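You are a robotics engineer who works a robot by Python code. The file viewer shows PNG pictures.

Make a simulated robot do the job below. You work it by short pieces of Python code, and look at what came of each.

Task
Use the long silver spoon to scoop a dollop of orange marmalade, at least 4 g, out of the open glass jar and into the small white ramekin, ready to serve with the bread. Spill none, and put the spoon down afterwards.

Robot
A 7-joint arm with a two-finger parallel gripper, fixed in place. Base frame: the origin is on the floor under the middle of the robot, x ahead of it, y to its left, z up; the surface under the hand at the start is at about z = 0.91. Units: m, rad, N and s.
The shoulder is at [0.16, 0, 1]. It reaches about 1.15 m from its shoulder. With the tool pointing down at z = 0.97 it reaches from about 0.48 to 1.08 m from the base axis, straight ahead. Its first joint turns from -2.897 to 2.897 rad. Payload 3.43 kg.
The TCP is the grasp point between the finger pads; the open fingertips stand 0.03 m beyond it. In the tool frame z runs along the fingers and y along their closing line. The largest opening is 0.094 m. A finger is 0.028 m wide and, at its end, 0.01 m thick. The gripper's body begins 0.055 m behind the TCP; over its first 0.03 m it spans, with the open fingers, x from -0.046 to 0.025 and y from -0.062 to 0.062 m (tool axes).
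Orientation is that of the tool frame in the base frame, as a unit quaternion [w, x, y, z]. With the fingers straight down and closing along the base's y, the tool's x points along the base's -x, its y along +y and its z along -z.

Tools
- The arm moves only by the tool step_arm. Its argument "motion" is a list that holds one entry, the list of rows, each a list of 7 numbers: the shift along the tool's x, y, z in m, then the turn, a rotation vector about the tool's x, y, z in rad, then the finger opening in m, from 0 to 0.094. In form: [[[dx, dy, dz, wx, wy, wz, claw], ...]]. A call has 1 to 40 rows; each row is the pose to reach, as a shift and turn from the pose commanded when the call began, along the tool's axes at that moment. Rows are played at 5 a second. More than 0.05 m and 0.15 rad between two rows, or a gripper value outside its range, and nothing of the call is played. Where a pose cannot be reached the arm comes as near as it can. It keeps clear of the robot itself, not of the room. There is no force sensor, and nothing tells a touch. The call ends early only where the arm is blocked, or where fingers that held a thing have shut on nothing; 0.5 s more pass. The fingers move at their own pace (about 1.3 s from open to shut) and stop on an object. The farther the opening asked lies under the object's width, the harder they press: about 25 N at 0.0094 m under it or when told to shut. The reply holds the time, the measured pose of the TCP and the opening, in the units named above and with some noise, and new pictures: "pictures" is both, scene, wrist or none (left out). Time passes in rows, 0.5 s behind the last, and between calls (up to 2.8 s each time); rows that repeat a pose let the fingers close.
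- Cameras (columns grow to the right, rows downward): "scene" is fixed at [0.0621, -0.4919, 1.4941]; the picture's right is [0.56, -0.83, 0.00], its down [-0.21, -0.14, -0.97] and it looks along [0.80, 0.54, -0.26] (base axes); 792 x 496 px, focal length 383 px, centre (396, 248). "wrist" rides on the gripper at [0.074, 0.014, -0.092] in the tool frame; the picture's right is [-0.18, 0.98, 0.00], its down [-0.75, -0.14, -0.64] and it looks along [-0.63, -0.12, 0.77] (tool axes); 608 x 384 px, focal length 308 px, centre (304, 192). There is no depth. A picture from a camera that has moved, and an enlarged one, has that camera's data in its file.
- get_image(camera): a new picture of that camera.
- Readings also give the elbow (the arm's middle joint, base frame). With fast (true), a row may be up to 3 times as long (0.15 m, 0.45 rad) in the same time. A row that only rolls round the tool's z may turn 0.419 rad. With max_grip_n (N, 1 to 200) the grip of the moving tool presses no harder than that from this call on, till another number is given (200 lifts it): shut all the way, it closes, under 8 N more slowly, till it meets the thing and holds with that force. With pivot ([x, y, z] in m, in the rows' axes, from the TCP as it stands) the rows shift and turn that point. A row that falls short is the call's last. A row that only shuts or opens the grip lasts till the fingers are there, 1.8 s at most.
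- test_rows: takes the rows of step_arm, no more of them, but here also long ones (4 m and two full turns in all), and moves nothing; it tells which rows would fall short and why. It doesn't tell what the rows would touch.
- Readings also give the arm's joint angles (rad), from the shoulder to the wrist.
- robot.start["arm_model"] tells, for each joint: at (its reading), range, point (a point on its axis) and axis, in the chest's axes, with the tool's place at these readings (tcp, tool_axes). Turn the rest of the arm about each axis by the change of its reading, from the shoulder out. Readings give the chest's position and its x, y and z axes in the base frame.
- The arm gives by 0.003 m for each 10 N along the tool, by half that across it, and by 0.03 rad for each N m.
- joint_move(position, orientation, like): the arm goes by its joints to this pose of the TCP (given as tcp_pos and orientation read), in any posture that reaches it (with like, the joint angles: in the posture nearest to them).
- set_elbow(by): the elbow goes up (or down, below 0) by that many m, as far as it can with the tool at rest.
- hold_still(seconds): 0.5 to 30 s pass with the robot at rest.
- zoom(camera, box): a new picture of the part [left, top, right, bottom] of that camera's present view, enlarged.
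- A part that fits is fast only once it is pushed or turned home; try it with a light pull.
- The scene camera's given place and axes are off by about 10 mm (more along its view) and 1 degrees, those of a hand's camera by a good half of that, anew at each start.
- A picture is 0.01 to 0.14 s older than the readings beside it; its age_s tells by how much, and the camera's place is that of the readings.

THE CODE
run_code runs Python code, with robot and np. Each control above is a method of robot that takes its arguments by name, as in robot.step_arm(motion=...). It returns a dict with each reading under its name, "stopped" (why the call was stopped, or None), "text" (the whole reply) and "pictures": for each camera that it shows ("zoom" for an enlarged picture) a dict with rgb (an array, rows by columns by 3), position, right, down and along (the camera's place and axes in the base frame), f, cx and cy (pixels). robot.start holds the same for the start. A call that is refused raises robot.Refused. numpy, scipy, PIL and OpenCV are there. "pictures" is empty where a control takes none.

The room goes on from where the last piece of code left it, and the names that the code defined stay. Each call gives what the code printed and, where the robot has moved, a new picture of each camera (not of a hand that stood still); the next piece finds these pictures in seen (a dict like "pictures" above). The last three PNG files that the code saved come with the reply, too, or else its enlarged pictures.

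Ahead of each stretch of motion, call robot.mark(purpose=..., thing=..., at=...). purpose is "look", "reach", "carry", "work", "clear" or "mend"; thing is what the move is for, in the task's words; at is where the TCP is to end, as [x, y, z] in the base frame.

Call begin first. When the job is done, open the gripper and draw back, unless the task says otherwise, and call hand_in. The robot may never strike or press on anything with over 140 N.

Request:
begin()

```text
The code runs in /workdir/runs/start0.
clock: 0.0
tcp_pos: [0.5857, -0.114, 1.2559]
orientation: [0.0, 0.0, 1.0, 0.0]
finger_gap: 0.094
joint angles: [0.23, -0.093, -0.028, 1.843, -0.003, 1.389, -0.258]
elbow: [0.16, -0.0022, 1.5014]
chest position: [0.1599, -0.0005, 0.9978]
chest axes: [[1.0, -0.0002, -0.0004], [0.0002, 1.0, 0.0], [0.0004, 0.0, 1.0]]
at 0 s; pictures: scene, wrist
```

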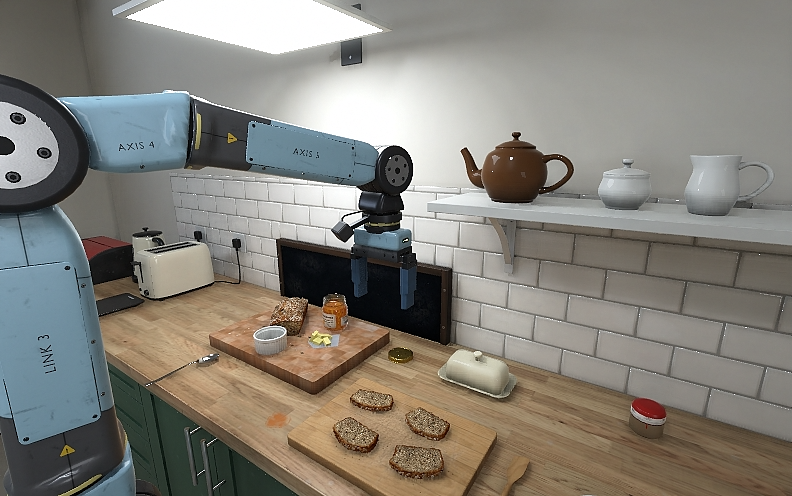

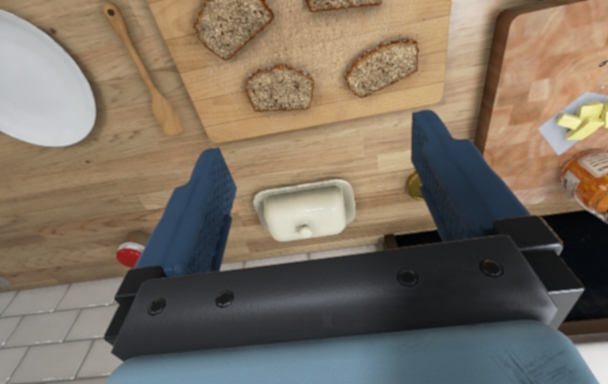

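```python
print(robot.start.keys())
for k,v in robot.start.items():
    if k!='pictures': print(k,v)
for k,v in robot.start['pictures'].items():
    print(k,{a:b for a,b in v.items() if a!='rgb'})
z1=robot.zoom(camera='scene',box=[130,330,262,413])
z2=robot.zoom(camera='scene',box=[240,280,372,363])
z3=robot.zoom(camera='scene',box=[100,230,460,455])
print(z1['text'])
print({a:b for a,b in z1['pictures']['zoom'].items() if a!='rgb'}, z1['pictures']['zoom']['rgb'].shape)
```

```text
dict_keys(['stopped', 'text', 'clock', 'tcp_pos', 'orientation', 'finger_gap', 'joint angles', 'elbow', 'chest position', 'chest axes', 'pictures', 'arm_model'])
stopped None
text clock: 0.0
tcp_pos: [0.5857, -0.114, 1.2559]
orientation: [0.0, 0.0, 1.0, 0.0]
finger_gap: 0.094
joint angles: [0.23, -0.093, -0.028, 1.843, -0.003, 1.389, -0.258]
elbow: [0.16, -0.0022, 1.5014]
chest position: [0.1599, -0.0005, 0.9978]
chest axes: [[1.0, -0.0002, -0.0004], [0.0002, 1.0, 0.0], [0.0004, 0.0, 1.0]]
clock 0.0
tcp_pos [0.5857, -0.114, 1.2559]
orientation [0.0, 0.0, 1.0, 0.0]
finger_gap 0.094
joint angles [0.23, -0.093, -0.028, 1.843, -0.003, 1.389, -0.258]
elbow [0.16, -0.0022, 1.5014]
chest position [0.1599, -0.0005, 0.9978]
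chest axes [[1.0, -0.0002, -0.0004], [0.0002, 1.0, 0.0], [0.0004, 0.0, 1.0]]
arm_model {'at': [0.23108, -0.0918, -0.02845, 1.84377, -0.00262, 1.38981, -0.25883], 'range': [[-2.86234, 2.86234], [-1.46608, 2.05949], [-2.56563, 2.56563], [0.03491, 2.56563], [-2.86234, 2.86234], [-2.00713, 2.00713], [-3.00197, 3.00197]], 'point': [[-0.0004, 0.0, -0.1585], [-0.0004, 0.0, 0.0015], [-0.0138, 0.0031, 0.1504], [-0.0039, -0.0005, 0.5016], [0.138, -0.0382, 0.5183], [0.4236, -0.1139, 0.4643], [0.4237, -0.1139, 0.3943]], 'axis': [[0.0004, 0.0, -1.0], [0.2291, 0.9734, 0.0001], [-0.0897, 0.021, 0.9957], [0.2566, 0.9665, 0.0027], [0.9509, -0.252, -0.1797], [0.2562, 0.9666, 0.0001], [0.0003, 0.0, -1.0]], 'slides': [False, False, False, False, False, False, False], 'tcp': [0.4237, -0.1139, 0.2593], 'tool_axes': [[-1.0, 0.0002, -0.0003], [0.0002, 1.0, 0.0], [0.0003, 0.0, -1.0]]}
scene {'position': array([ 0.0621, -0.4919,  1.4941]), 'right': array([ 0.5571, -0.8304,  0.    ]), 'down': array([-0.2128, -0.1428, -0.9666]), 'along': array([ 0.8027,  0.5385, -0.2563]), 'f': 382.9, 'cx': 396.0, 'cy': 248.0, 'age_s': 0.096}
wrist {'position': array([ 0.5105, -0.1012,  1.3482]), 'right': array([ 1.850e-01,  9.827e-01, -1.000e-04]), 'down': array([ 0.7549, -0.142 ,  0.6404]), 'along': array([ 0.6292, -0.1185, -0.7681]), 'f': 307.8, 'cx': 304.0, 'cy': 192.0, 'age_s': 0.118}
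5.98 times; it has an f, cx and cy of its own
{'position': array([ 0.0621, -0.4919,  1.4941]), 'right': array([ 0.5571, -0.8304,  0.    ]), 'down': array([-0.2128, -0.1428, -0.9666]), 'along': array([ 0.8027,  0.5385, -0.2563]), 'f': 2287.9, 'cx': 1591.2, 'cy': -490.0, 'age_s': 0.096} (496, 792, 3)
at 0 s; pictures: 002_zoom.png, 003_zoom.png, 004_zoom.png
```

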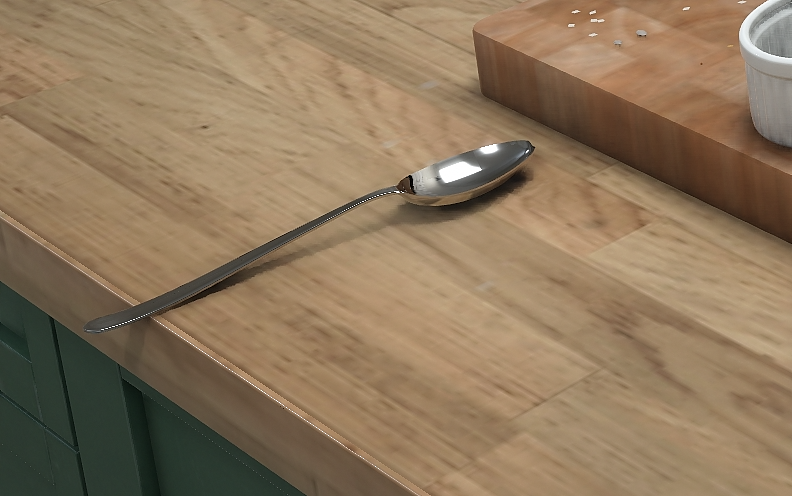

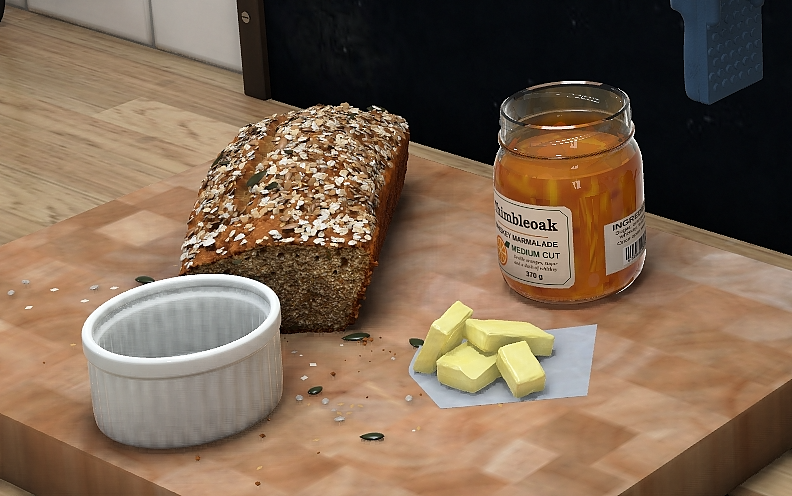

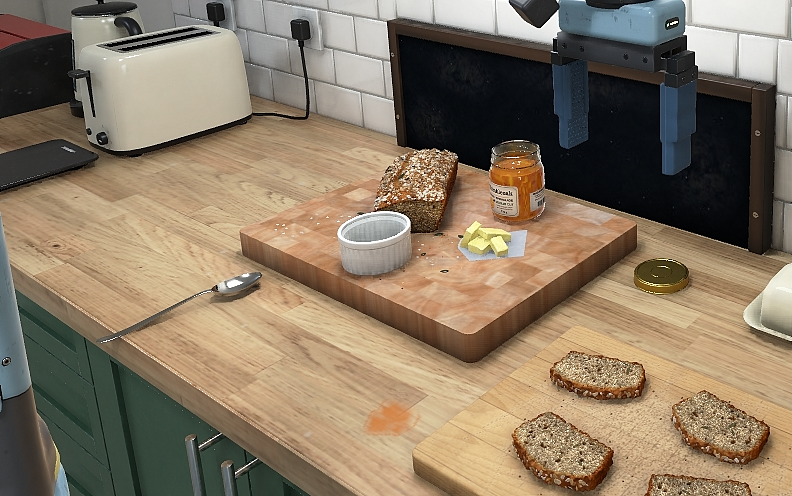

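```python
import numpy as np
from scipy.spatial.transform import Rotation as R
from PIL import Image, ImageDraw
np.set_printoptions(precision=4,suppress=True)
def ray(p,u,v):
    d=np.array(p['along'])+np.array(p['right'])*(u-p['cx'])/p['f']+np.array(p['down'])*(v-p['cy'])/p['f']
    return np.array(p['position']),d/np.linalg.norm(d)
def onz(p,u,v,z):
    o,d=ray(p,u,v); return o+d*(z-o[2])/d[2]
def proj(p,X):
    d=np.array(X)-np.array(p['position']); a=d@np.array(p['along'])
    return np.stack([p['cx']+p['f']*(d@np.array(p['right']))/a,p['cy']+p['f']*(d@np.array(p['down']))/a],-1)
def tri(rs):
    A=np.zeros((3,3));b=np.zeros(3)
    for o,d in rs:
        M=np.eye(3)-np.outer(d,d);A+=M;b+=M@o
    X=np.linalg.solve(A,b)
    return X,[np.linalg.norm(np.cross(X-o,d)) for o,d in rs]
Z1=z1['pictures']['zoom'];Z2=z2['pictures']['zoom'];Z3=z3['pictures']['zoom']
S0=robot.start['pictures']['scene'];W0=robot.start['pictures']['wrist']
for n,uv in dict(end=(85,329),edge=(155,313),neck=(400,188),tip=(533,147)).items():
    print(n,[onz(Z1,*uv,z) for z in (0.91,0.92,0.93)])
print('counter edge',onz(Z1,0,213,.91),onz(Z1,425,494,.91))
print('board bottom', onz(Z3,243,255,.91),onz(Z3,470,363,.91),onz(Z3,636,248,.91))
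print('board top', onz(Z3,240,231,.945),onz(Z3,470,333,.945),onz(Z3,637,223,.945))
print('butter knob',tri([ray(S0,478,354),ray(W0,305,230)]))
print('red lid',tri([ray(S0,648,407),ray(W0,129,256)]))
print('lid',onz(S0,401,354,.92), onz(W0,421,184,.92))
zw=robot.zoom(camera='wrist',box=[456,80,608,232])
z4=robot.zoom(camera='scene',box=[300,285,372,340])
z5=robot.zoom(camera='scene',box=[320,200,452,320])
```

```text
end [array([0.411 , 0.5109, 0.91  ]), array([0.405 , 0.4937, 0.92  ]), array([0.399 , 0.4766, 0.93  ])]
edge [array([0.4331, 0.4983, 0.91  ]), array([0.4268, 0.4814, 0.92  ]), array([0.4204, 0.4644, 0.93  ])]
neck [array([0.5459, 0.5074, 0.91  ]), array([0.5377, 0.4903, 0.92  ]), array([0.5294, 0.4732, 0.93  ])]
tip [array([0.6021, 0.4895, 0.91  ]), array([0.5929, 0.4727, 0.92  ]), array([0.5836, 0.4559, 0.93  ])]
counter edge [0.4314 0.6399 0.91  ] [0.4334 0.2907 0.91  ]
board bottom [0.6178 0.5586 0.91  ] [0.6224 0.1253 0.91  ] [0.9357 0.1198 0.91  ]
board top [0.6194 0.561  0.945 ] [0.6264 0.1268 0.945 ] [0.9421 0.1223 0.945 ]
butter knob (array([ 0.9054, -0.1752,  0.9775]), [np.float64(0.004530641390205218), np.float64(0.004530641390205162)])
red lid (array([ 0.9395, -0.5453,  0.9546]), [np.float64(0.005004574080949266), np.float64(0.005004574080949264)])
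lid [0.8851 0.043  0.92  ] [0.8815 0.04   0.92  ]
at 0 s; pictures: 005_zoom.png, 006_zoom.png, 007_zoom.png
```

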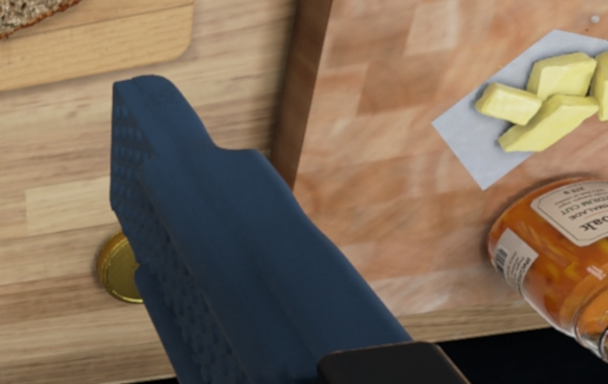

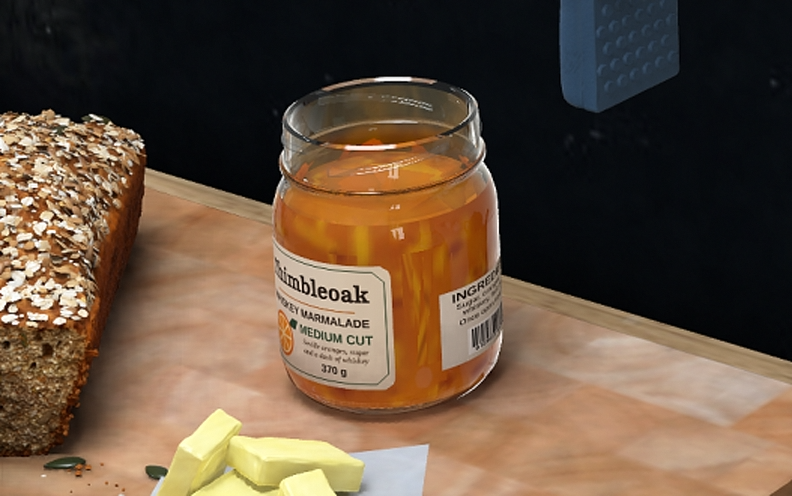

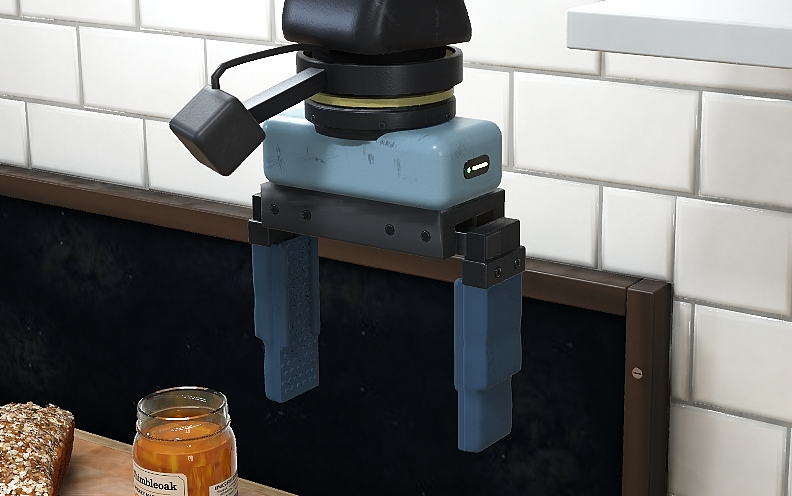

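```python
Z4=z4['pictures']['zoom'];Z5=z5['pictures']['zoom'];ZW=zw['pictures']['zoom']
print('paper corner A',tri([ray(Z2,597,324),ray(ZW,483,190)]))
print('paper corner B',tri([ray(Z2,588,395),ray(ZW,431,123)]))
print('paper corner C',tri([ray(Z2,441,408),ray(ZW,553,29)]))
print('fingers',proj(Z5,[[.5857-.014,-.114+.047,1.2259],[.5857+.014,-.114+.047,1.2259],[.5857-.014,-.114-.057,1.2259],[.5857+.014,-.114-.057,1.2259]]))
print('fingers w',proj(W0,[[.5857-.014,-.114+.047,1.2259],[.5857+.014,-.114+.047,1.2259],[.5857-.014,-.114-.047,1.2259],[.5857+.014,-.114-.047,1.2259]]))
for z in (0.945,0.95):
  print('jar base near',onz(Z4,385,414,z))
  print('ram base near',onz(Z2,180,447,z))
for z in (1.03,1.04,1.05,1.06):
  a=[onz(Z4,*uv,z) for uv in [(283,122),(478,103),(378,77),(384,150)]]
  print(z,np.mean(a,0),np.linalg.norm(a[0]-a[1]),np.linalg.norm(a[2]-a[3]))
for z in (.99,1.0,1.01):
  a=[onz(Z2,*uv,z) for uv in [(82,337),(281,305),(185,274),(178,366)]]
  print(z,np.mean(a,0),np.linalg.norm(a[0]-a[1]),np.linalg.norm(a[2]-a[3]))
for z in (1.25,1.3,1.35,1.4): print('shelf',onz(S0,428,204,z),onz(S0,790,228,z),onz(S0,480,192,z))
print('wall',onz(S0,455,345,.91),onz(S0,790,443,.91),onz(S0,447,345,.91),onz(S0,281,296,.91))
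z6=robot.zoom(camera='scene',box=[185,343,229,371])
z7=robot.zoom(camera='scene',box=[138,355,204,396])
```

```text
paper corner A (array([0.8415, 0.2376, 0.9447]), [np.float64(0.0009461152585001744), np.float64(0.0009461152585001023)])
paper corner B (array([0.7871, 0.194 , 0.9436]), [np.float64(0.0005618702577351915), np.float64(0.0005618702577354028)])
paper corner C (array([0.7386, 0.2415, 0.9444]), [np.float64(0.00021655036529732077), np.float64(0.00021655036529743944)])
fingers [[282.9057 400.2393]
 [321.5232 381.0841]
 [479.6787 453.7373]
 [514.9386 431.2019]]
fingers w [[411.7421 103.353 ]
 [409.6617 158.6077]
 [199.3693 139.8747]
 [221.2449 187.1186]]
jar base near [0.8493 0.2633 0.945 ]
ram base near [0.6466 0.3144 0.945 ]
jar base near [0.8421 0.2564 0.95  ]
ram base near [0.6412 0.307  0.95  ]
1.03 [0.8966 0.304  1.03  ] 0.06831850365149637 0.0686390843033672
1.04 [0.8787 0.2869 1.04  ] 0.06684643936251794 0.06716011243731744
1.05 [0.8607 0.2697 1.05  ] 0.06537437507353926 0.06568114057126775
1.06 [0.8427 0.2526 1.06  ] 0.06390231078456064 0.064202168705218
0.99 [0.6732 0.3404 0.99  ] 0.08855760283299009 0.09458393061459841
1.0 [0.6611 0.3239 1.    ] 0.0868008560995445 0.0927076376049853
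1.01 [0.6489 0.3074 1.01  ] 0.08504410936609902 0.09083134459537202
shelf [1.5307 0.3242 1.25  ] [ 1.7072 -0.8578  1.25  ] [2.0926 0.3092 1.25  ]
shelf [1.2299 0.157  1.3   ] [ 1.3702 -0.7829  1.3   ] [1.6767 0.1451 1.3   ]
shelf [ 0.929  -0.0102  1.35  ] [ 1.0333 -0.7079  1.35  ] [ 1.2608 -0.019   1.35  ]
shelf [ 0.6282 -0.1773  1.4   ] [ 0.6963 -0.633   1.4   ] [ 0.8448 -0.1831  1.4   ]
wall [ 1.0348 -0.0556  0.91  ] [ 1.0512 -0.7952  0.91  ] [ 1.0213 -0.0354  0.91  ] [1.004  0.6996 0.91  ]
at 0 s; pictures: 008_zoom.png, 009_zoom.png
```

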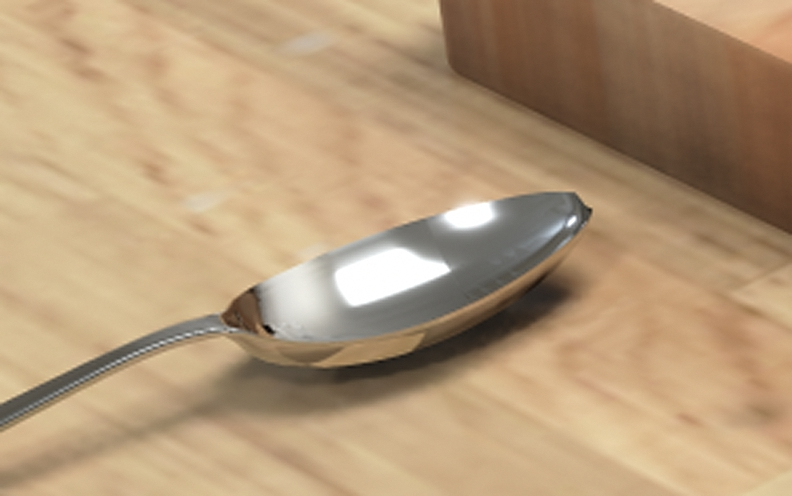

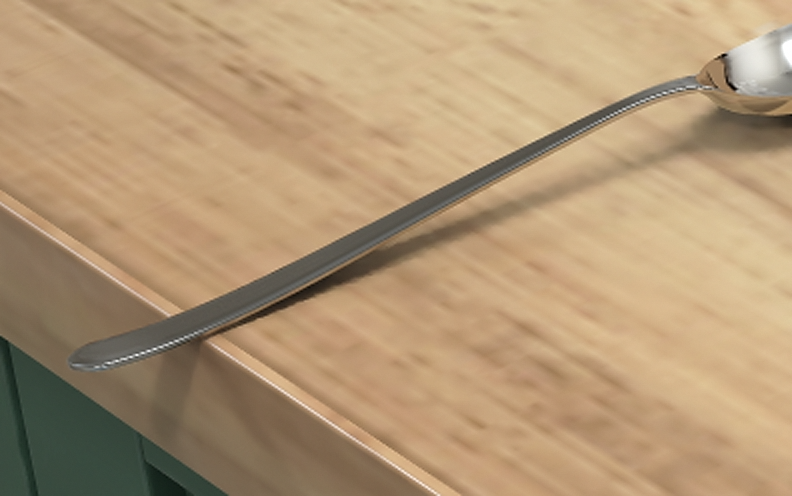

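```python
from scipy.spatial.transform import Slerp
R0=R.from_quat([0,1,0,0])  # xyzw
def ori(yaw,lean,roll=0):
    # lean>0: fingers point forward (along azimuth yaw); roll about that azimuth
    return R.from_euler('z',yaw,degrees=True)*R.from_euler('x',roll,degrees=True)*R.from_euler('y',-lean,degrees=True)*R0
def q2R(q): return R.from_quat([q[1],q[2],q[3],q[0]])
cmd={'p':np.array(robot.start['tcp_pos']),'R':R0,'g':0.094}
def torows(poses):
    Ri=cmd['R'].inv()
    return [[*map(float,Ri.apply(p-cmd['p'])),*map(float,(Ri*r).as_rotvec()),float(g)] for p,r,g in poses]
def seg(a,b,n=None,v=0.035,w=0.10,ease=True):
    p0,r0,g0=a;p1,r1,g1=b
    p0=np.array(p0,float);p1=np.array(p1,float)
    rv=(r0.inv()*r1).as_rotvec()
    if n is None: n=int(np.ceil(max(np.linalg.norm(p1-p0)/v,np.linalg.norm(rv)/w)*(1.5 if ease else 1)));n=max(n,2)
    out=[]
    for i in range(1,n+1):
        t=i/n; s=t*t*(3-2*t) if ease else t
        out.append((p0+(p1-p0)*s,r0*R.from_rotvec(rv*s),g0+(g1-g0)*s))
    return out
def here(): return (cmd['p'].copy(),cmd['R'],cmd['g'])
log=[]
def play(poses,**kw):
    r=robot.step_arm(motion=[torows(poses)],**kw)
    cmd['p'],cmd['R'],cmd['g']=np.array(poses[-1][0]),poses[-1][1],poses[-1][2]
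    e=np.array(r['tcp_pos'])-cmd['p']; er=(q2R(r['orientation'])*cmd['R'].inv()).as_rotvec()
    print('t',r['clock'],'stopped',r['stopped'],'tcp',r['tcp_pos'],'err',e,'rot err',er,'gap',r['finger_gap'],'q',r['joint angles'],'elbow',r['elbow'])
    log.append((r,here()))
    return r
def test(poses): print(robot.test_rows(motion=[torows(poses)])['text'])
A=(np.array([0.46,0.27,1.15]),ori(-5,22),0.094)
B=(np.array([0.385,0.505,1.03]),ori(-10,32),0.05)
C=(np.array([0.44,0.495,0.94]),ori(-10,35),0.04)
test([A,B,C])
```

```text
every row is in reach
at 0 s; pictures: scene, wrist
```

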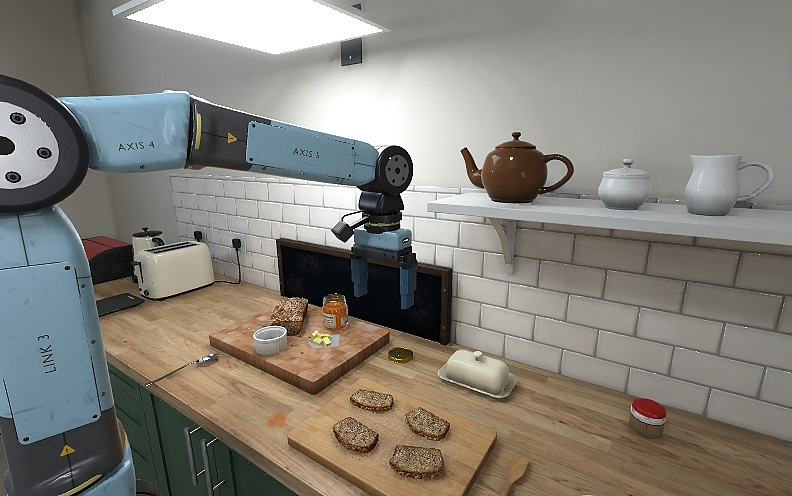

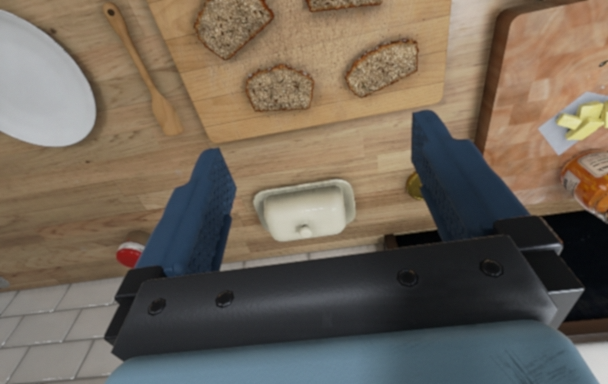

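```python
p0=np.array(robot.start['tcp_pos'])
camT={k:R0.inv().apply(W0[k]) for k in ('right','down','along')}; camT['position']=R0.inv().apply(W0['position']-p0)
print(camT)
def wcam(p,r):
    d={k:r.apply(camT[k]) for k in ('right','down','along')}; d['position']=p+r.apply(camT['position']); d.update(f=307.8,cx=304,cy=192); return d
pts=np.array([[.872,.283,1.042],[.872,.283,.945],[.67,.34,.99],[.408,.5,.915],[.59,.47,.92]])
for P in [(np.array([0.46,0.27,1.15]),ori(-5,22)),(np.array([0.48,0.30,1.17]),ori(-5,20)),(np.array([0.50,0.31,1.17]),ori(-5,18)),(np.array([0.39,0.505,1.03]),ori(-10,25)),(np.array([0.39,0.505,1.03]),ori(-10,32))]:
    print(proj(wcam(*P),pts).round())
am=robot.start['arm_model']; chest=np.array(robot.start['chest position'])
def fk(q):
    T=np.eye(4);P=[]
    for i in range(7):
        a=np.array(am['axis'][i]);p=np.array(am['point'][i])
        P.append(T[:3,:3]@p+T[:3,3]+chest)
        Rm=R.from_rotvec(a*(q[i]-am['at'][i])).as_matrix();M=np.eye(4);M[:3,:3]=Rm;M[:3,3]=p-Rm@p
        T=T@M
    return T[:3,:3]@np.array(am['tcp'])+T[:3,3]+chest,R.from_matrix(T[:3,:3]@np.array(am['tool_axes']).T),np.array(P)
print(fk(robot.start['joint angles']))
```

```text
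{'right': array([-0.185 ,  0.9827,  0.0001]), 'down': array([-0.7549, -0.142 , -0.6404]), 'along': array([-0.6292, -0.1185,  0.7681]), 'position': array([ 0.0752,  0.0128, -0.0923])}
[[ 370.  243.]
 [ 361.  193.]
 [ 399.  141.]
 [ 722. -394.]
 [ 520.    8.]]
[[ 351.  239.]
 [ 343.  190.]
 [ 370.  131.]
 [ 631. -405.]
 [ 483.   -4.]]
[[ 344.  244.]
 [ 337.  194.]
 [ 361.  129.]
 [ 615. -441.]
 [ 475.  -10.]]
[[281. 318.]
 [279. 267.]
 [258. 269.]
 [294.  33.]
 [328. 178.]]
[[279. 284.]
 [276. 236.]
 [257. 241.]
 [288.  10.]
 [324. 154.]]
(array([ 0.5838, -0.1138,  1.258 ]), Rotation.from_matrix(array([[-1.    , -0.0006,  0.0029],
                            [-0.0006,  1.    , -0.0011],
                            [-0.0029, -0.0011, -1.    ]])), array([[ 0.1595, -0.0005,  0.8393],
       [ 0.1595, -0.0005,  0.9993],
       [ 0.1459,  0.0026,  1.1482],
       [ 0.1554, -0.0008,  1.4994],
       [ 0.2973, -0.0383,  1.5164],
       [ 0.5832, -0.1136,  1.463 ],
       [ 0.5834, -0.1137,  1.393 ]]))
at 0 s; pictures: none, as the robot has not moved
```

```python
robot.mark(purpose='reach',thing='long silver spoon',at=[0.43,0.497,0.94])
A=(np.array([0.48,0.30,1.15]),ori(-6,21),0.094)
r=play(seg(here(),A,v=0.045),pictures='both')
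WA=r['pictures']['wrist'];SA=r['pictures']['scene']
print(proj(WA,pts))
```

```text
t 4.2 stopped None tcp [0.4785, 0.3, 1.1524] err [-0.0015  0.      0.0024] rot err [-0.0012  0.004   0.0027] gap 0.094 q [0.068, -0.209, 0.84, 2.154, -0.157, 0.902, 0.963] elbow [0.0882, 0.0384, 1.4957]
[[ 355.3418  244.8073]
 [ 347.5997  193.7462]
 [ 375.0489  138.4097]
 [ 667.3225 -441.5457]
 [ 493.6144   -1.063 ]]
at 4 s; pictures: scene, wrist
```

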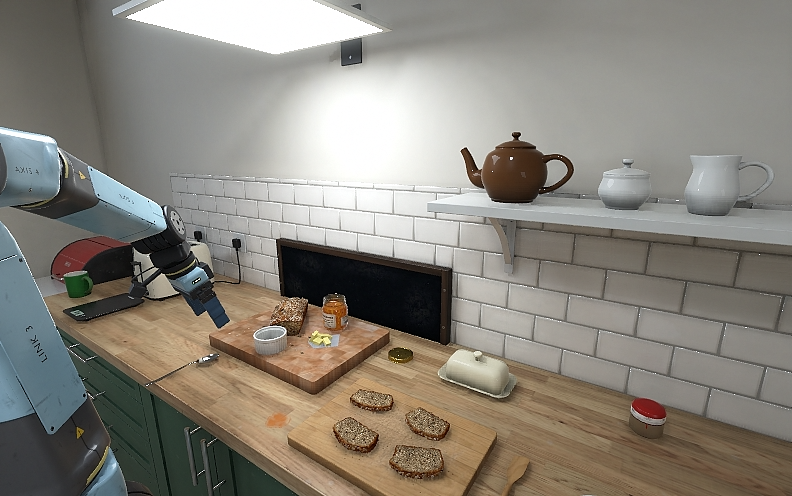

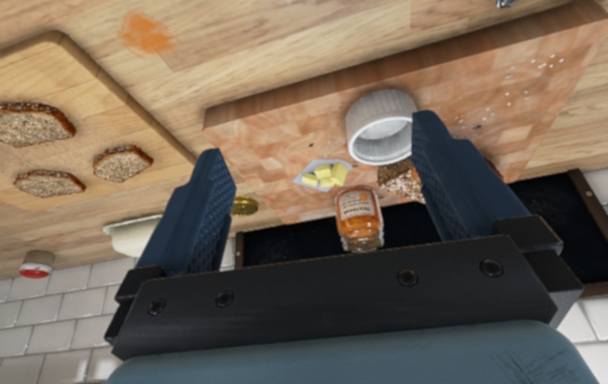

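```python
def zm(cam,box): return robot.zoom(camera=cam,box=box)['pictures']['zoom']
ZA1=zm('wrist',[280,150,451,258])
ZA2=zm('wrist',[280,80,451,188])
ZA3=zm('scene',[125,250,257,333])
```

```text
at 4 s; pictures: 014_zoom.png, 015_zoom.png, 016_zoom.png
```

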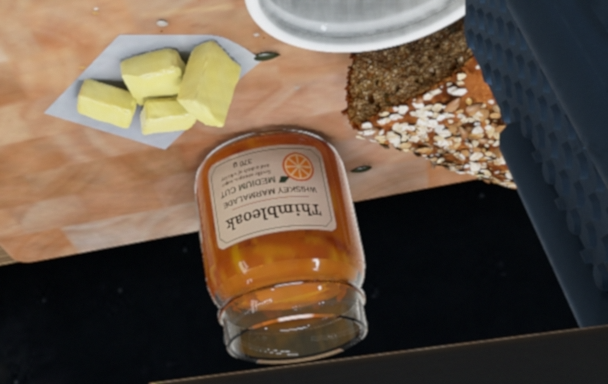

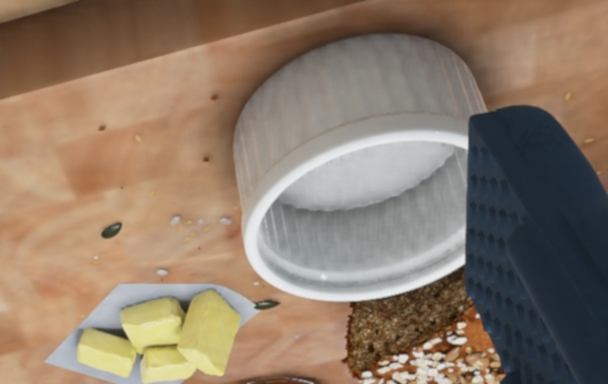

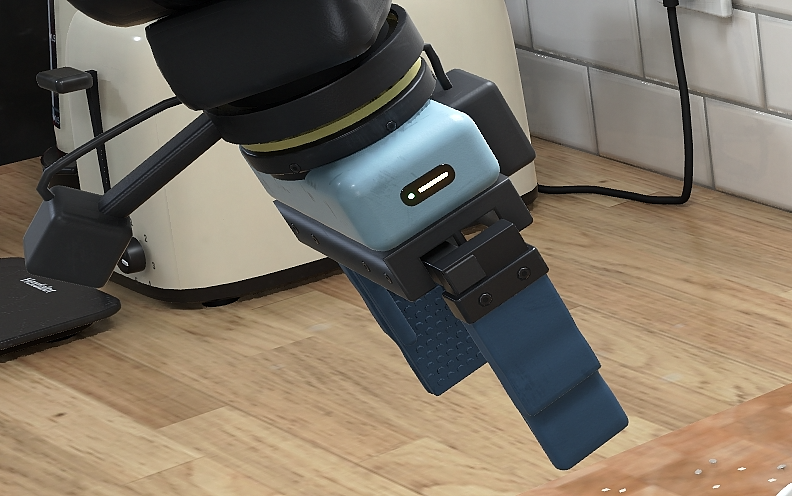

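```python
for z in (WA,ZA1,ZA2,seen['wrist']): print(z['position'],z['along'])
print(wcam(cmd['p'],cmd['R'])['position'],wcam(cmd['p'],cmd['R'])['along'])
print(fk(log[-1][0]['joint angles'])[0])
B=(np.array([0.40,0.50,1.02]),ori(-9,30),0.06)
r=play(seg(here(),B,v=0.04),pictures='both')
WB=r['pictures']['wrist'];SB=r['pictures']['scene']
print(proj(WB,pts))
```

```text
[0.3783 0.3238 1.2117] [ 0.845  -0.2082 -0.4924]
[0.3783 0.3238 1.2117] [ 0.845  -0.2082 -0.4924]
[0.3783 0.3238 1.2117] [ 0.845  -0.2082 -0.4924]
[0.3783 0.3238 1.2117] [ 0.845  -0.2082 -0.4924]
[0.3786 0.3235 1.2092] [ 0.8456 -0.208  -0.4916]
[0.4769 0.2997 1.1524]
t 6.6 stopped None tcp [0.3984, 0.5006, 1.0215] err [-0.0016  0.0006  0.0015] rot err [0.0023 0.0018 0.0022] gap 0.0611 q [-0.483, 0.461, 1.035, 2.032, -1.025, 1.18, 2.208] elbow [0.3545, 0.1441, 1.4393]
[[274.7612 299.6219]
 [271.9786 249.4872]
 [252.4412 255.096 ]
 [292.7338  11.5782]
 [324.4356 164.5676]]
at 7 s; pictures: scene, wrist
```

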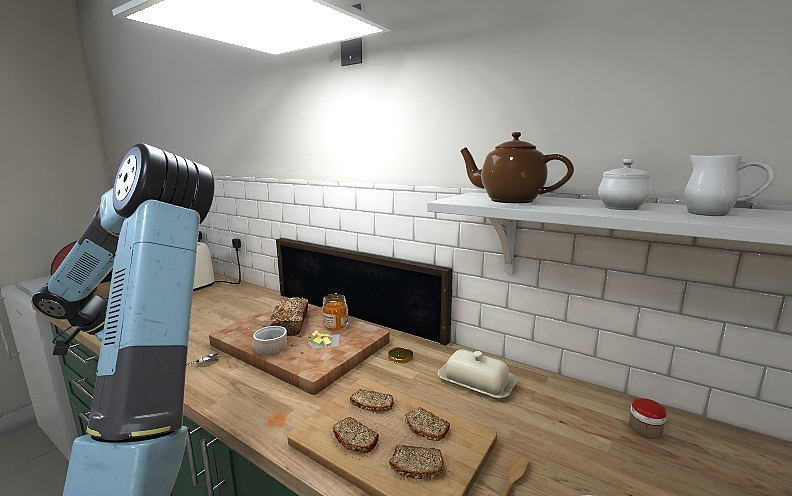

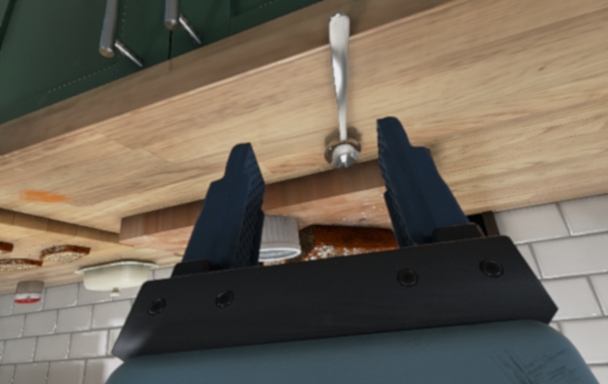

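```python
ZB1=zm('wrist',[260,0,420,101])
ZB2=zm('wrist',[260,90,420,191])
ZB3=zm('wrist',[240,160,430,280])
```

```text
at 7 s; pictures: 019_zoom.png, 020_zoom.png, 021_zoom.png
```

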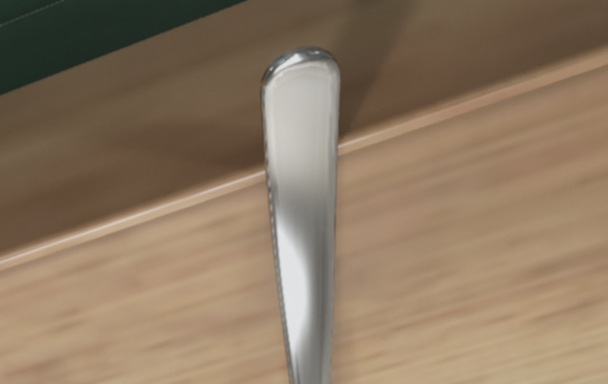

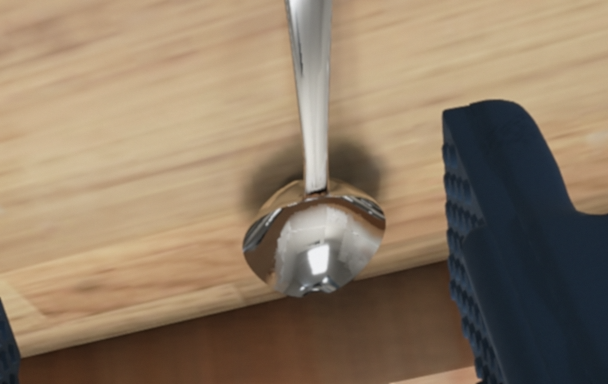

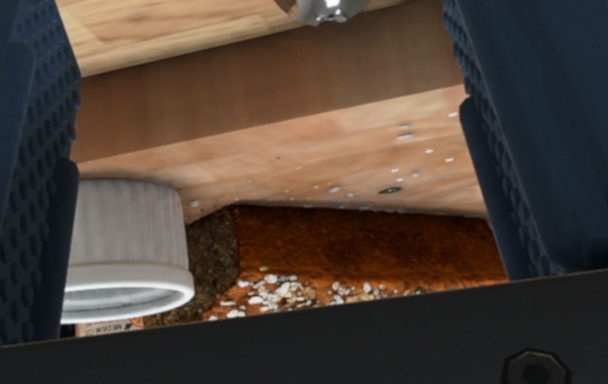

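```python
Z6=z6['pictures']['zoom'];Z7=z7['pictures']['zoom']
ZB4=zm('wrist',[130,260,250,336]);ZB5=zm('wrist',[390,235,510,311]);ZB6=zm('wrist',[190,130,310,206])
```

```text
at 7 s; pictures: 022_zoom.png, 023_zoom.png, 024_zoom.png
```

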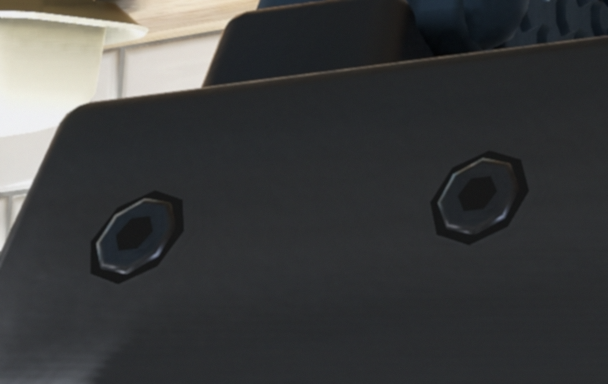

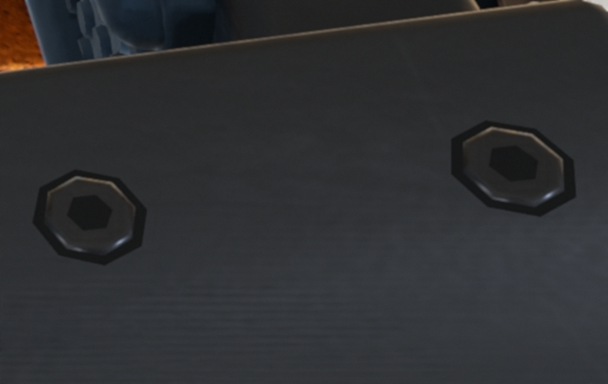

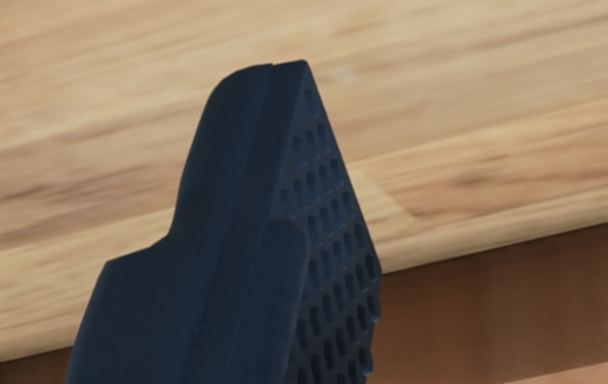

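```python
from scipy.optimize import least_squares
# tool poses of the views
def pose_of(r): return np.array(r['tcp_pos']),q2R(r['orientation'])
poses={'0':pose_of(robot.start),'A':pose_of(log[0][0]),'B':pose_of(log[1][0])}
def Rcam(p): return R.from_matrix(np.array([p['right'],p['down'],p['along']]).T)
for k,w in (('0',W0),('A',WA),('B',WB)):
    p,r=poses[k]; print(k,r.inv().apply(w['position']-p),(r.inv()*Rcam(w)).as_rotvec())
# picture -> (kind, pose key)
PIC=dict(S0=(S0,'s'),Z1=(Z1,'s'),Z2=(Z2,'s'),Z3=(Z3,'s'),Z4=(Z4,'s'),Z5=(Z5,'s'),Z6=(Z6,'s'),Z7=(Z7,'s'),ZA3=(ZA3,'s'),
 W0=(W0,'0'),ZW=(ZW,'0'),WA=(WA,'A'),ZA1=(ZA1,'A'),ZA2=(ZA2,'A'),WB=(WB,'B'),ZB1=(ZB1,'B'),ZB2=(ZB2,'B'),ZB3=(ZB3,'B'),ZB4=(ZB4,'B'),ZB5=(ZB5,'B'),ZB6=(ZB6,'B'))
feat={
'pA':('b',[('Z2',597,324),('ZW',483,190),('ZA1',164,148)]),
'pB':('b',[('Z2',588,395),('ZW',431,123),('ZA1',44,113)]),
'pC':('b',[('Z2',441,408),('ZW',553,29),('ZA1',119,35)]),
'seed1':('b',[('Z2',372,436),('ZA2',111,230)]),
'seed2':('b',[('Z2',356,336),('ZA2',266,304)]),
'salt':('b',[('Z2',408,397),('ZA2',162,272),('ZW',594,19)]),
'cr1':('b',[('Z2',262,434),('ZA2',206,158)]),
'cr2':('b',[('Z2',258,484),('ZA2',102,127)]),
'cr3':('b',[('Z2',172,458),('ZA2',214,96)]),
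'sa2':('b',[('Z2',338,418),('ZA2',176,219)]),
'sa3':('b',[('Z2',299,397),('ZA2',225,221)]),
'seed3':('b',[('Z2',145,279),('ZB3',390,190)]),
'sa4':('b',[('Z1',641,33),('ZB3',406,136)]),
'sa5':('b',[('Z1',618,42),('ZB3',404,126)]),
'spot':('c',[('Z1',430,85),('ZB6',342,75)]),
'joint':('c',[('Z1',649,222),('ZB6',415,219)]),
'end':(None,[('Z7',69,361),('ZB1',302,50)]),
'tip':(None,[('Z6',591,211),('ZB2',318,291)]),
'neck':(None,[('Z6',225,320),('ZB2',316,193)]),
'knob':(None,[('S0',478,354),('W0',305,230)]),
'red':(None,[('S0',648,407),('WA',34,274),('WB',26,301)]),
}
def rr(n,u,v): return ray(PIC[n][0],u,v)
X0={}
for k,(t,o) in feat.items():
    X,e=tri([rr(*a) for a in o]);X0[k]=X;print(k,X,np.array(e))
```

```text
0 [ 0.0752  0.0128 -0.0923] [-0.5038 -0.6076  1.6776]
A [ 0.0744  0.0134 -0.0917] [-0.5042 -0.6111  1.6764]
B [ 0.0742  0.0125 -0.0922] [-0.502  -0.606   1.6759]
pA [0.8502 0.2458 0.9396] [0.0014 0.0039 0.0047]
pB [0.794  0.2002 0.9401] [0.0015 0.0041 0.0054]
pC [0.7453 0.2487 0.9405] [0.0013 0.0043 0.0055]
seed1 [0.7106 0.2565 0.9419] [0.0032 0.0032]
seed2 [0.7503 0.3086 0.9623] [0.0048 0.0048]
salt [0.7427 0.2678 0.9413] [0.0011 0.0053 0.0043]
cr1 [0.6825 0.2995 0.9422] [0.0029 0.0029]
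cr2 [0.6542 0.2681 0.9417] [0.0035 0.0035]
cr3 [0.6413 0.3083 0.9499] [0.0055 0.0055]
sa2 [0.7129 0.2821 0.9419] [0.0031 0.0031]
sa3 [0.7071 0.3008 0.9511] [0.0043 0.0043]
seed3 [0.7565 0.4823 0.9408] [0.0036 0.0036]
sa4 [0.6722 0.5004 0.9416] [0.0039 0.0039]
sa5 [0.6598 0.5012 0.9416] [0.0037 0.0037]
spot [0.5155 0.4398 0.9612] [0.0335 0.0335]
joint [0.6047 0.4001 0.9042] [0.0045 0.0045]
end [0.4184 0.5227 0.9074] [0.0052 0.0052]
tip [0.6029 0.487  0.916 ] [0.005 0.005]
neck [0.5422 0.4986 0.9193] [0.0039 0.0039]
knob [ 0.9054 -0.1752  0.9775] [0.0045 0.0045]
red [ 0.9521 -0.5454  0.9611] [0.0075 0.0018 0.0057]
at 7 s; pictures: none, as the robot has not moved
```

```python
for k in ('spot','cr3','sa3'): feat.pop(k,None)
feat['seed2']=('b',[('Z2',416,342),('ZA2',266,304)])
print(tri([rr(*a) for a in feat['seed2'][1]]))
feat.pop('seed2')
# nominal camera in tool
cp=np.mean([poses[k][1].inv().apply(w['position']-poses[k][0]) for k,w in (('0',W0),('A',WA),('B',WB))],0)
cR=R.concatenate([poses[k][1].inv()*Rcam(w) for k,w in (('0',W0),('A',WA),('B',WB))]).mean()
WV={'0':W0,'A':WA,'B':WB}
def mk(pic,pos,Rm):
    M=Rm.as_matrix(); return dict(position=pos,right=M[:,0],down=M[:,1],along=M[:,2],f=pic['f'],cx=pic['cx'],cy=pic['cy'],rgb=pic.get('rgb'))
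toolobs=[ # (pic,pose,name,u,v,sigma)
('ZB4','B','s-a',135,235,2),('ZB4','B','s-b',478,195,2),('ZB5','B','s+b',90,214,2),('ZB5','B','s+a',513,165,2),
('Z5','0','s+a',275,209,1.5),('Z5','0','s+b',307,215,1.5),('Z5','0','s-b',391,229,1.5),('Z5','0','s-a',426,235,1.5),
('ZA3','A','s+a',296,229,2),('ZA3','A','s+b',315,239,2),('ZA3','A','s-b',366,268,2),('ZA3','A','s-a',388,281,2),
('ZW','0',(1,.047),113,82,3),('ZW','0',(-1,.047),111,205,8),('ZB2','B',(1,.03055),443,111,3),('ZB6','B',(1,-.03055),305,60,4),('ZB6','B',(-1,-.03055),381,270,8),
('Z5','0',(1,.047),281,403,3),('Z5','0',(-1,.047),319,386,3),('ZA3','A',(1,.047),437,396,3),
]
def solve(verbose=True):
    names=list(feat);pk=list(poses)
    x0=np.concatenate([np.zeros(12),np.zeros(6*len(pk)),[.018,.038,.021,-.062,.013,.0295],[.945,.91],*[X0[k] for k in names]])
    def unpack(x):
        sc=(S0['position']+x[0:3],R.from_rotvec(x[3:6])*Rcam(S0))
        wc=(cp+x[6:9],R.from_rotvec(x[9:12])*cR)
        ps={k:(poses[k][0]+x[12+6*i:15+6*i],R.from_rotvec(x[15+6*i:18+6*i])*poses[k][1]) for i,k in enumerate(pk)}
        j=12+6*len(pk)
        return sc,wc,ps,x[j:j+6],x[j+6:j+8],x[j+8:].reshape(-1,3)
    def res(x,pr=False):
        sc,wc,ps,g,zz,X=unpack(x)
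        cams={}
        for n,(pic,k) in PIC.items():
            cams[n]=mk(pic,*sc) if k=='s' else mk(pic,ps[k][0]+ps[k][1].apply(wc[0]),ps[k][1]*wc[1])
        o=[x[0:3]/.008,x[3:6]/.012,x[6:9]/.004,x[9:12]/.007,[(g[4]-.013)/.001,(g[5]-.0295)/.0007,(zz[1]-.91)/.004]]
        for i,k in enumerate(pk): o+=[x[12+6*i:15+6*i]/.0005,x[15+6*i:18+6*i]/.002]
        for i,k in enumerate(names):
            t,ob=feat[k]
            for n,u,v in ob:
                e=proj(cams[n],X[i])-[u,v];o.append(e/2)
                if pr: print(k,n,e.round(1),X[i])
            if t: o.append([(X[i][2]-zz[0 if t=='b' else 1])/.001])
        for n,k,nm,u,v,s in toolobs:
            if isinstance(nm,str): T=np.array([g[0],(1 if nm[1]=='+' else -1)*(g[1] if nm[2]=='a' else g[2]),g[3]])
            else: T=np.array([nm[0]*g[4],nm[1],g[5]])
            e=proj(cams[n],ps[k][0]+ps[k][1].apply(T))-[u,v];o.append(e/s)
            if pr: print(nm,n,e.round(1))
        return np.concatenate(o)
    s=least_squares(res,x0,loss='soft_l1',x_scale=0.01)
    res(s.x,verbose); print(s.cost,s.x[:12+6*len(pk)+8])
    return unpack(s.x),names
(sc,wc,ps,gg,zz,XX),names=solve()
```

```text
(array([0.7864, 0.3074, 0.9412]), [np.float64(0.002732555586624865), np.float64(0.0027325555866249893)])
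pA Z2 [-0.4 -0.5] [0.8429 0.2433 0.947 ]
pA ZW [-0.  -0.4] [0.8429 0.2433 0.947 ]
pA ZA1 [-0.3  1.1] [0.8429 0.2433 0.947 ]
pB Z2 [-0.5 -0.9] [0.7863 0.1978 0.947 ]
pB ZW [-0.  0.] [0.7863 0.1978 0.947 ]
pB ZA1 [-0.5  0.2] [0.7863 0.1978 0.947 ]
pC Z2 [-0.1 -0.3] [0.7383 0.2471 0.9473]
pC ZW [0.5 0.4] [0.7383 0.2471 0.9473]
pC ZA1 [-0.6 -0.1] [0.7383 0.2471 0.9473]
seed1 Z2 [0.2 0.4] [0.7014 0.2539 0.9478]
seed1 ZA2 [ 0.2 -0. ] [0.7014 0.2539 0.9478]
salt Z2 [0.9 0.6] [0.7362 0.2666 0.9477]
salt ZA2 [-0.1 -0.3] [0.7362 0.2666 0.9477]
salt ZW [0.8 0.2] [0.7362 0.2666 0.9477]
cr1 Z2 [0.1 1.4] [0.6739 0.2975 0.9479]
cr1 ZA2 [0.4 0.4] [0.6739 0.2975 0.9479]
cr2 Z2 [ 0.1 -0.1] [0.6451 0.2658 0.9476]
cr2 ZA2 [-0.  -0.2] [0.6451 0.2658 0.9476]
sa2 Z2 [0.3 0.4] [0.704  0.2797 0.9479]
sa2 ZA2 [ 0.2 -0.1] [0.704  0.2797 0.9479]
seed3 Z2 [-0. -0.] [0.7489 0.4801 0.9476]
seed3 ZB3 [-0.   0.1] [0.7489 0.4801 0.9476]
sa4 Z1 [ 0.1 -0.2] [0.6653 0.499  0.9478]
sa4 ZB3 [-0.1 -0.5] [0.6653 0.499  0.9478]
sa5 Z1 [0.1 0.2] [0.6529 0.4999 0.9477]
sa5 ZB3 [ 0.1 -0. ] [0.6529 0.4999 0.9477]
joint Z1 [-0.1  0.3] [0.5963 0.3981 0.9095]
joint ZB6 [0.1 0.2] [0.5963 0.3981 0.9095]
end Z7 [ 0.2 -0.4] [0.4096 0.5234 0.9132]
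end ZB1 [-0.2 -0.3] [0.4096 0.5234 0.9132]
tip Z6 [ 0.  -1.5] [0.5955 0.4862 0.9211]
tip ZB2 [-1.1 -4.6] [0.5955 0.4862 0.9211]
neck Z6 [-0.1  1.6] [0.5349 0.4981 0.925 ]
neck ZB2 [1.  3.1] [0.5349 0.4981 0.925 ]
knob S0 [-0.7  0.8] [ 0.8942 -0.1784  0.9851]
knob W0 [-0.2  0.7] [ 0.8942 -0.1784  0.9851]
red S0 [-0.  -0.1] [ 0.9293 -0.5447  0.9621]
red WA [-0.2  0. ] [ 0.9293 -0.5447  0.9621]
red WB [ 0.1 -0.2] [ 0.9293 -0.5447  0.9621]
s-a ZB4 [-0.1 -0.3]
s-b ZB4 [ 0.2 -0. ]
s+b ZB5 [0.4 0.1]
s+a ZB5 [-0.   0.2]
s+a Z5 [0.2 0.1]
s+b Z5 [ 0.5 -0.1]
s-b Z5 [-0.7  0.5]
s-a Z5 [0.1 0.8]
s+a ZA3 [-0.6  0.5]
s+b ZA3 [0.3 1.2]
s-b ZA3 [-0.1 -0.6]
s-a ZA3 [-0.3 -1.9]
(1, 0.047) ZW [-1.6  0.8]
(-1, 0.047) ZW [-2.8 -3.4]
(1, 0.03055) ZB2 [-4.1  0.2]
(1, -0.03055) ZB6 [ 0.9 -1.1]
(-1, -0.03055) ZB6 [-0.5 -1.2]
(1, 0.047) Z5 [ 1.6 -3. ]
(-1, 0.047) Z5 [ 0.1 -4.1]
(1, 0.047) ZA3 [-1.7 -0.5]
15.259276223805122 [-0.0014 -0.0078 -0.0022  0.0119  0.0009  0.0033  0.0102 -0.0028 -0.0108
 -0.0048 -0.0003  0.0106 -0.0001  0.0003  0.0002  0.001  -0.      0.0007
  0.0002 -0.0002 -0.0001 -0.0001 -0.0007 -0.0008 -0.0001  0.     -0.0001
  0.      0.0006  0.0001  0.0229  0.0391  0.0215 -0.0625  0.0133  0.0296
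  0.9476  0.9095]
at 7 s; pictures: none, as the robot has not moved
```

```python
def cs(pic): return mk(pic,*sc)
def cw(pic,pose=None):
    if pose is None:
        Rt=Rcam(pic)*cR.inv(); pose=(pic['position']-Rt.apply(cp),Rt)
    return mk(pic,pose[0]+pose[1].apply(wc[0]),pose[1]*wc[1])
CAM={n:(cs(p) if k=='s' else cw(p,ps[k])) for n,(p,k) in PIC.items()}
F=dict(zip(names,XX))
E,N,T=F['end'],F['neck'],F['tip']
u=(T-E)*[1,1,0];u/=np.linalg.norm(u);nrm=np.array([-u[1],u[0],0]);yawS=np.degrees(np.arctan2(u[1],u[0]))
print('yaw',yawS,'len',(T-E)@u,'neck',(N-E)@u,(N-E)@nrm)
def onpl(c,uu,vv,P,n):
    o,d=ray(c,uu,vv);return o+d*((P-o)@n)/(d@n)
def loc(X): return np.array([(X-E)@u,(X-E)@nrm,X[2]-0.9095])
def crop(img,box,s,name,marks=None,grid=20):
    im=Image.fromarray(np.asarray(img).astype(np.uint8)).crop(box);im=im.resize((int(im.width*s),int(im.height*s)),Image.BICUBIC);d=ImageDraw.Draw(im)
    if grid:
        for x in range((box[0]//grid+1)*grid,box[2],grid):
            d.line([((x-box[0])*s,0),((x-box[0])*s,8)],fill='yellow');d.text(((x-box[0])*s+2,8),str(x),fill='yellow')
        for y in range((box[1]//grid+1)*grid,box[3],grid):
            d.line([(0,(y-box[1])*s),(8,(y-box[1])*s)],fill='yellow');d.text((10,(y-box[1])*s-4),str(y),fill='yellow')
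    for col,P in (marks or []):
        for x,y in np.atleast_2d(P):
            x=(x-box[0])*s;y=(y-box[1])*s;d.ellipse([x-1,y-1,x+1,y+1],fill=col)
    im.save(name);return im
# handle top-surface centre line in Z7
for uv in [(69,361),(100,351),(140,339),(190,321),(250,297),(300,274),(400,226),(500,174),(600,120),(650,94),(695,81)]:
    X=onpl(CAM['Z7'],*uv,E,nrm);print(uv,loc(X),proj(CAM['ZB1'],X).round(),proj(CAM['ZB2'],X).round())
def circfit(obs,x0):
    th=np.linspace(0,2*np.pi,1440)
    def res(x):
        C=np.stack([x[0]+x[3]*np.cos(th),x[1]+x[3]*np.sin(th),x[2]+0*th],1);o=[]
        for c,P in obs:
            q=proj(c,C)
            for p in P:
                i=np.argmin(np.linalg.norm(q-p,axis=1));t=q[(i+2)%1440]-q[i-2];t/=np.linalg.norm(t);o.append(t[0]*(p[1]-q[i,1])-t[1]*(p[0]-q[i,0]))
        return o
    s=least_squares(res,x0,x_scale=.01,diff_step=1e-4);return s.x,np.round(s.fun,1)
def circ(x,n=90):
    th=np.linspace(0,2*np.pi,n);return np.stack([x[0]+x[3]*np.cos(th),x[1]+x[3]*np.sin(th),x[2]+0*th],1)
JAR,e=circfit([(CAM['Z4'],[(283,122),(478,103),(378,77),(384,151)]),(CAM['ZA1'],[(225,347),(366,328),(298,363)])],[.872,.285,1.04,.033]);print('jar',JAR,e)
RAM,e=circfit([(CAM['Z2'],[(82,337),(281,305),(185,274)]),(CAM['ZA2'],[(243,245),(340,301),(440,280),(280,287)]),(CAM['ZB3'],[(195,289),(100,322)])],[.67,.34,.99,.044]);print('ram',RAM,e)
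crop(Z4['rgb'],(240,50,540,430),2.5,'a.png',[('cyan',proj(CAM['Z4'],circ(JAR)))])
crop(ZA1['rgb'],(170,110,400,380),3.5,'b.png',[('cyan',proj(CAM['ZA1'],circ(JAR)))])
crop(Z2['rgb'],(60,250,320,460),3.5,'c.png',[('red',proj(CAM['Z2'],circ(RAM)))])
```

```text
yaw -11.319431129754912 len 0.18956971817276275 neck 0.12788488124323508 -0.00018835914126769703
(69, 361) [-0.     -0.      0.0036] [302.  49.] [ 302. -293.]
(100, 351) [0.0056 0.     0.0033] [302.  80.] [ 302. -262.]
(140, 339) [ 0.013  -0.      0.0027] [302. 116.] [ 302. -225.]
(190, 321) [ 0.0225 -0.      0.0026] [303. 162.] [ 303. -179.]
(250, 297) [0.034 0.    0.003] [305. 216.] [ 305. -126.]
(300, 274) [0.0439 0.     0.0041] [306. 260.] [306. -82.]
(400, 226) [ 0.0641 -0.      0.0067] [310. 343.] [310.   1.]
(500, 174) [0.085  0.     0.0104] [313. 419.] [313.  78.]
(600, 120) [ 0.1064 -0.      0.0147] [317. 489.] [317. 147.]
(650, 94) [0.1174 0.     0.0166] [318. 520.] [318. 179.]
(695, 81) [ 0.127  -0.      0.0159] [318. 537.] [318. 195.]
jar [0.8768 0.2895 1.0451 0.0337] [-0.5 -0.7  0.6  1.9 -0.4  0.1  2. ]
ram [0.6763 0.3513 0.9924 0.0456] [-2.1 -1.   1.1  2.8 -0.9  0.7 -2.7  1.6  2.7]
at 7 s; pictures: a.png, b.png, c.png
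```

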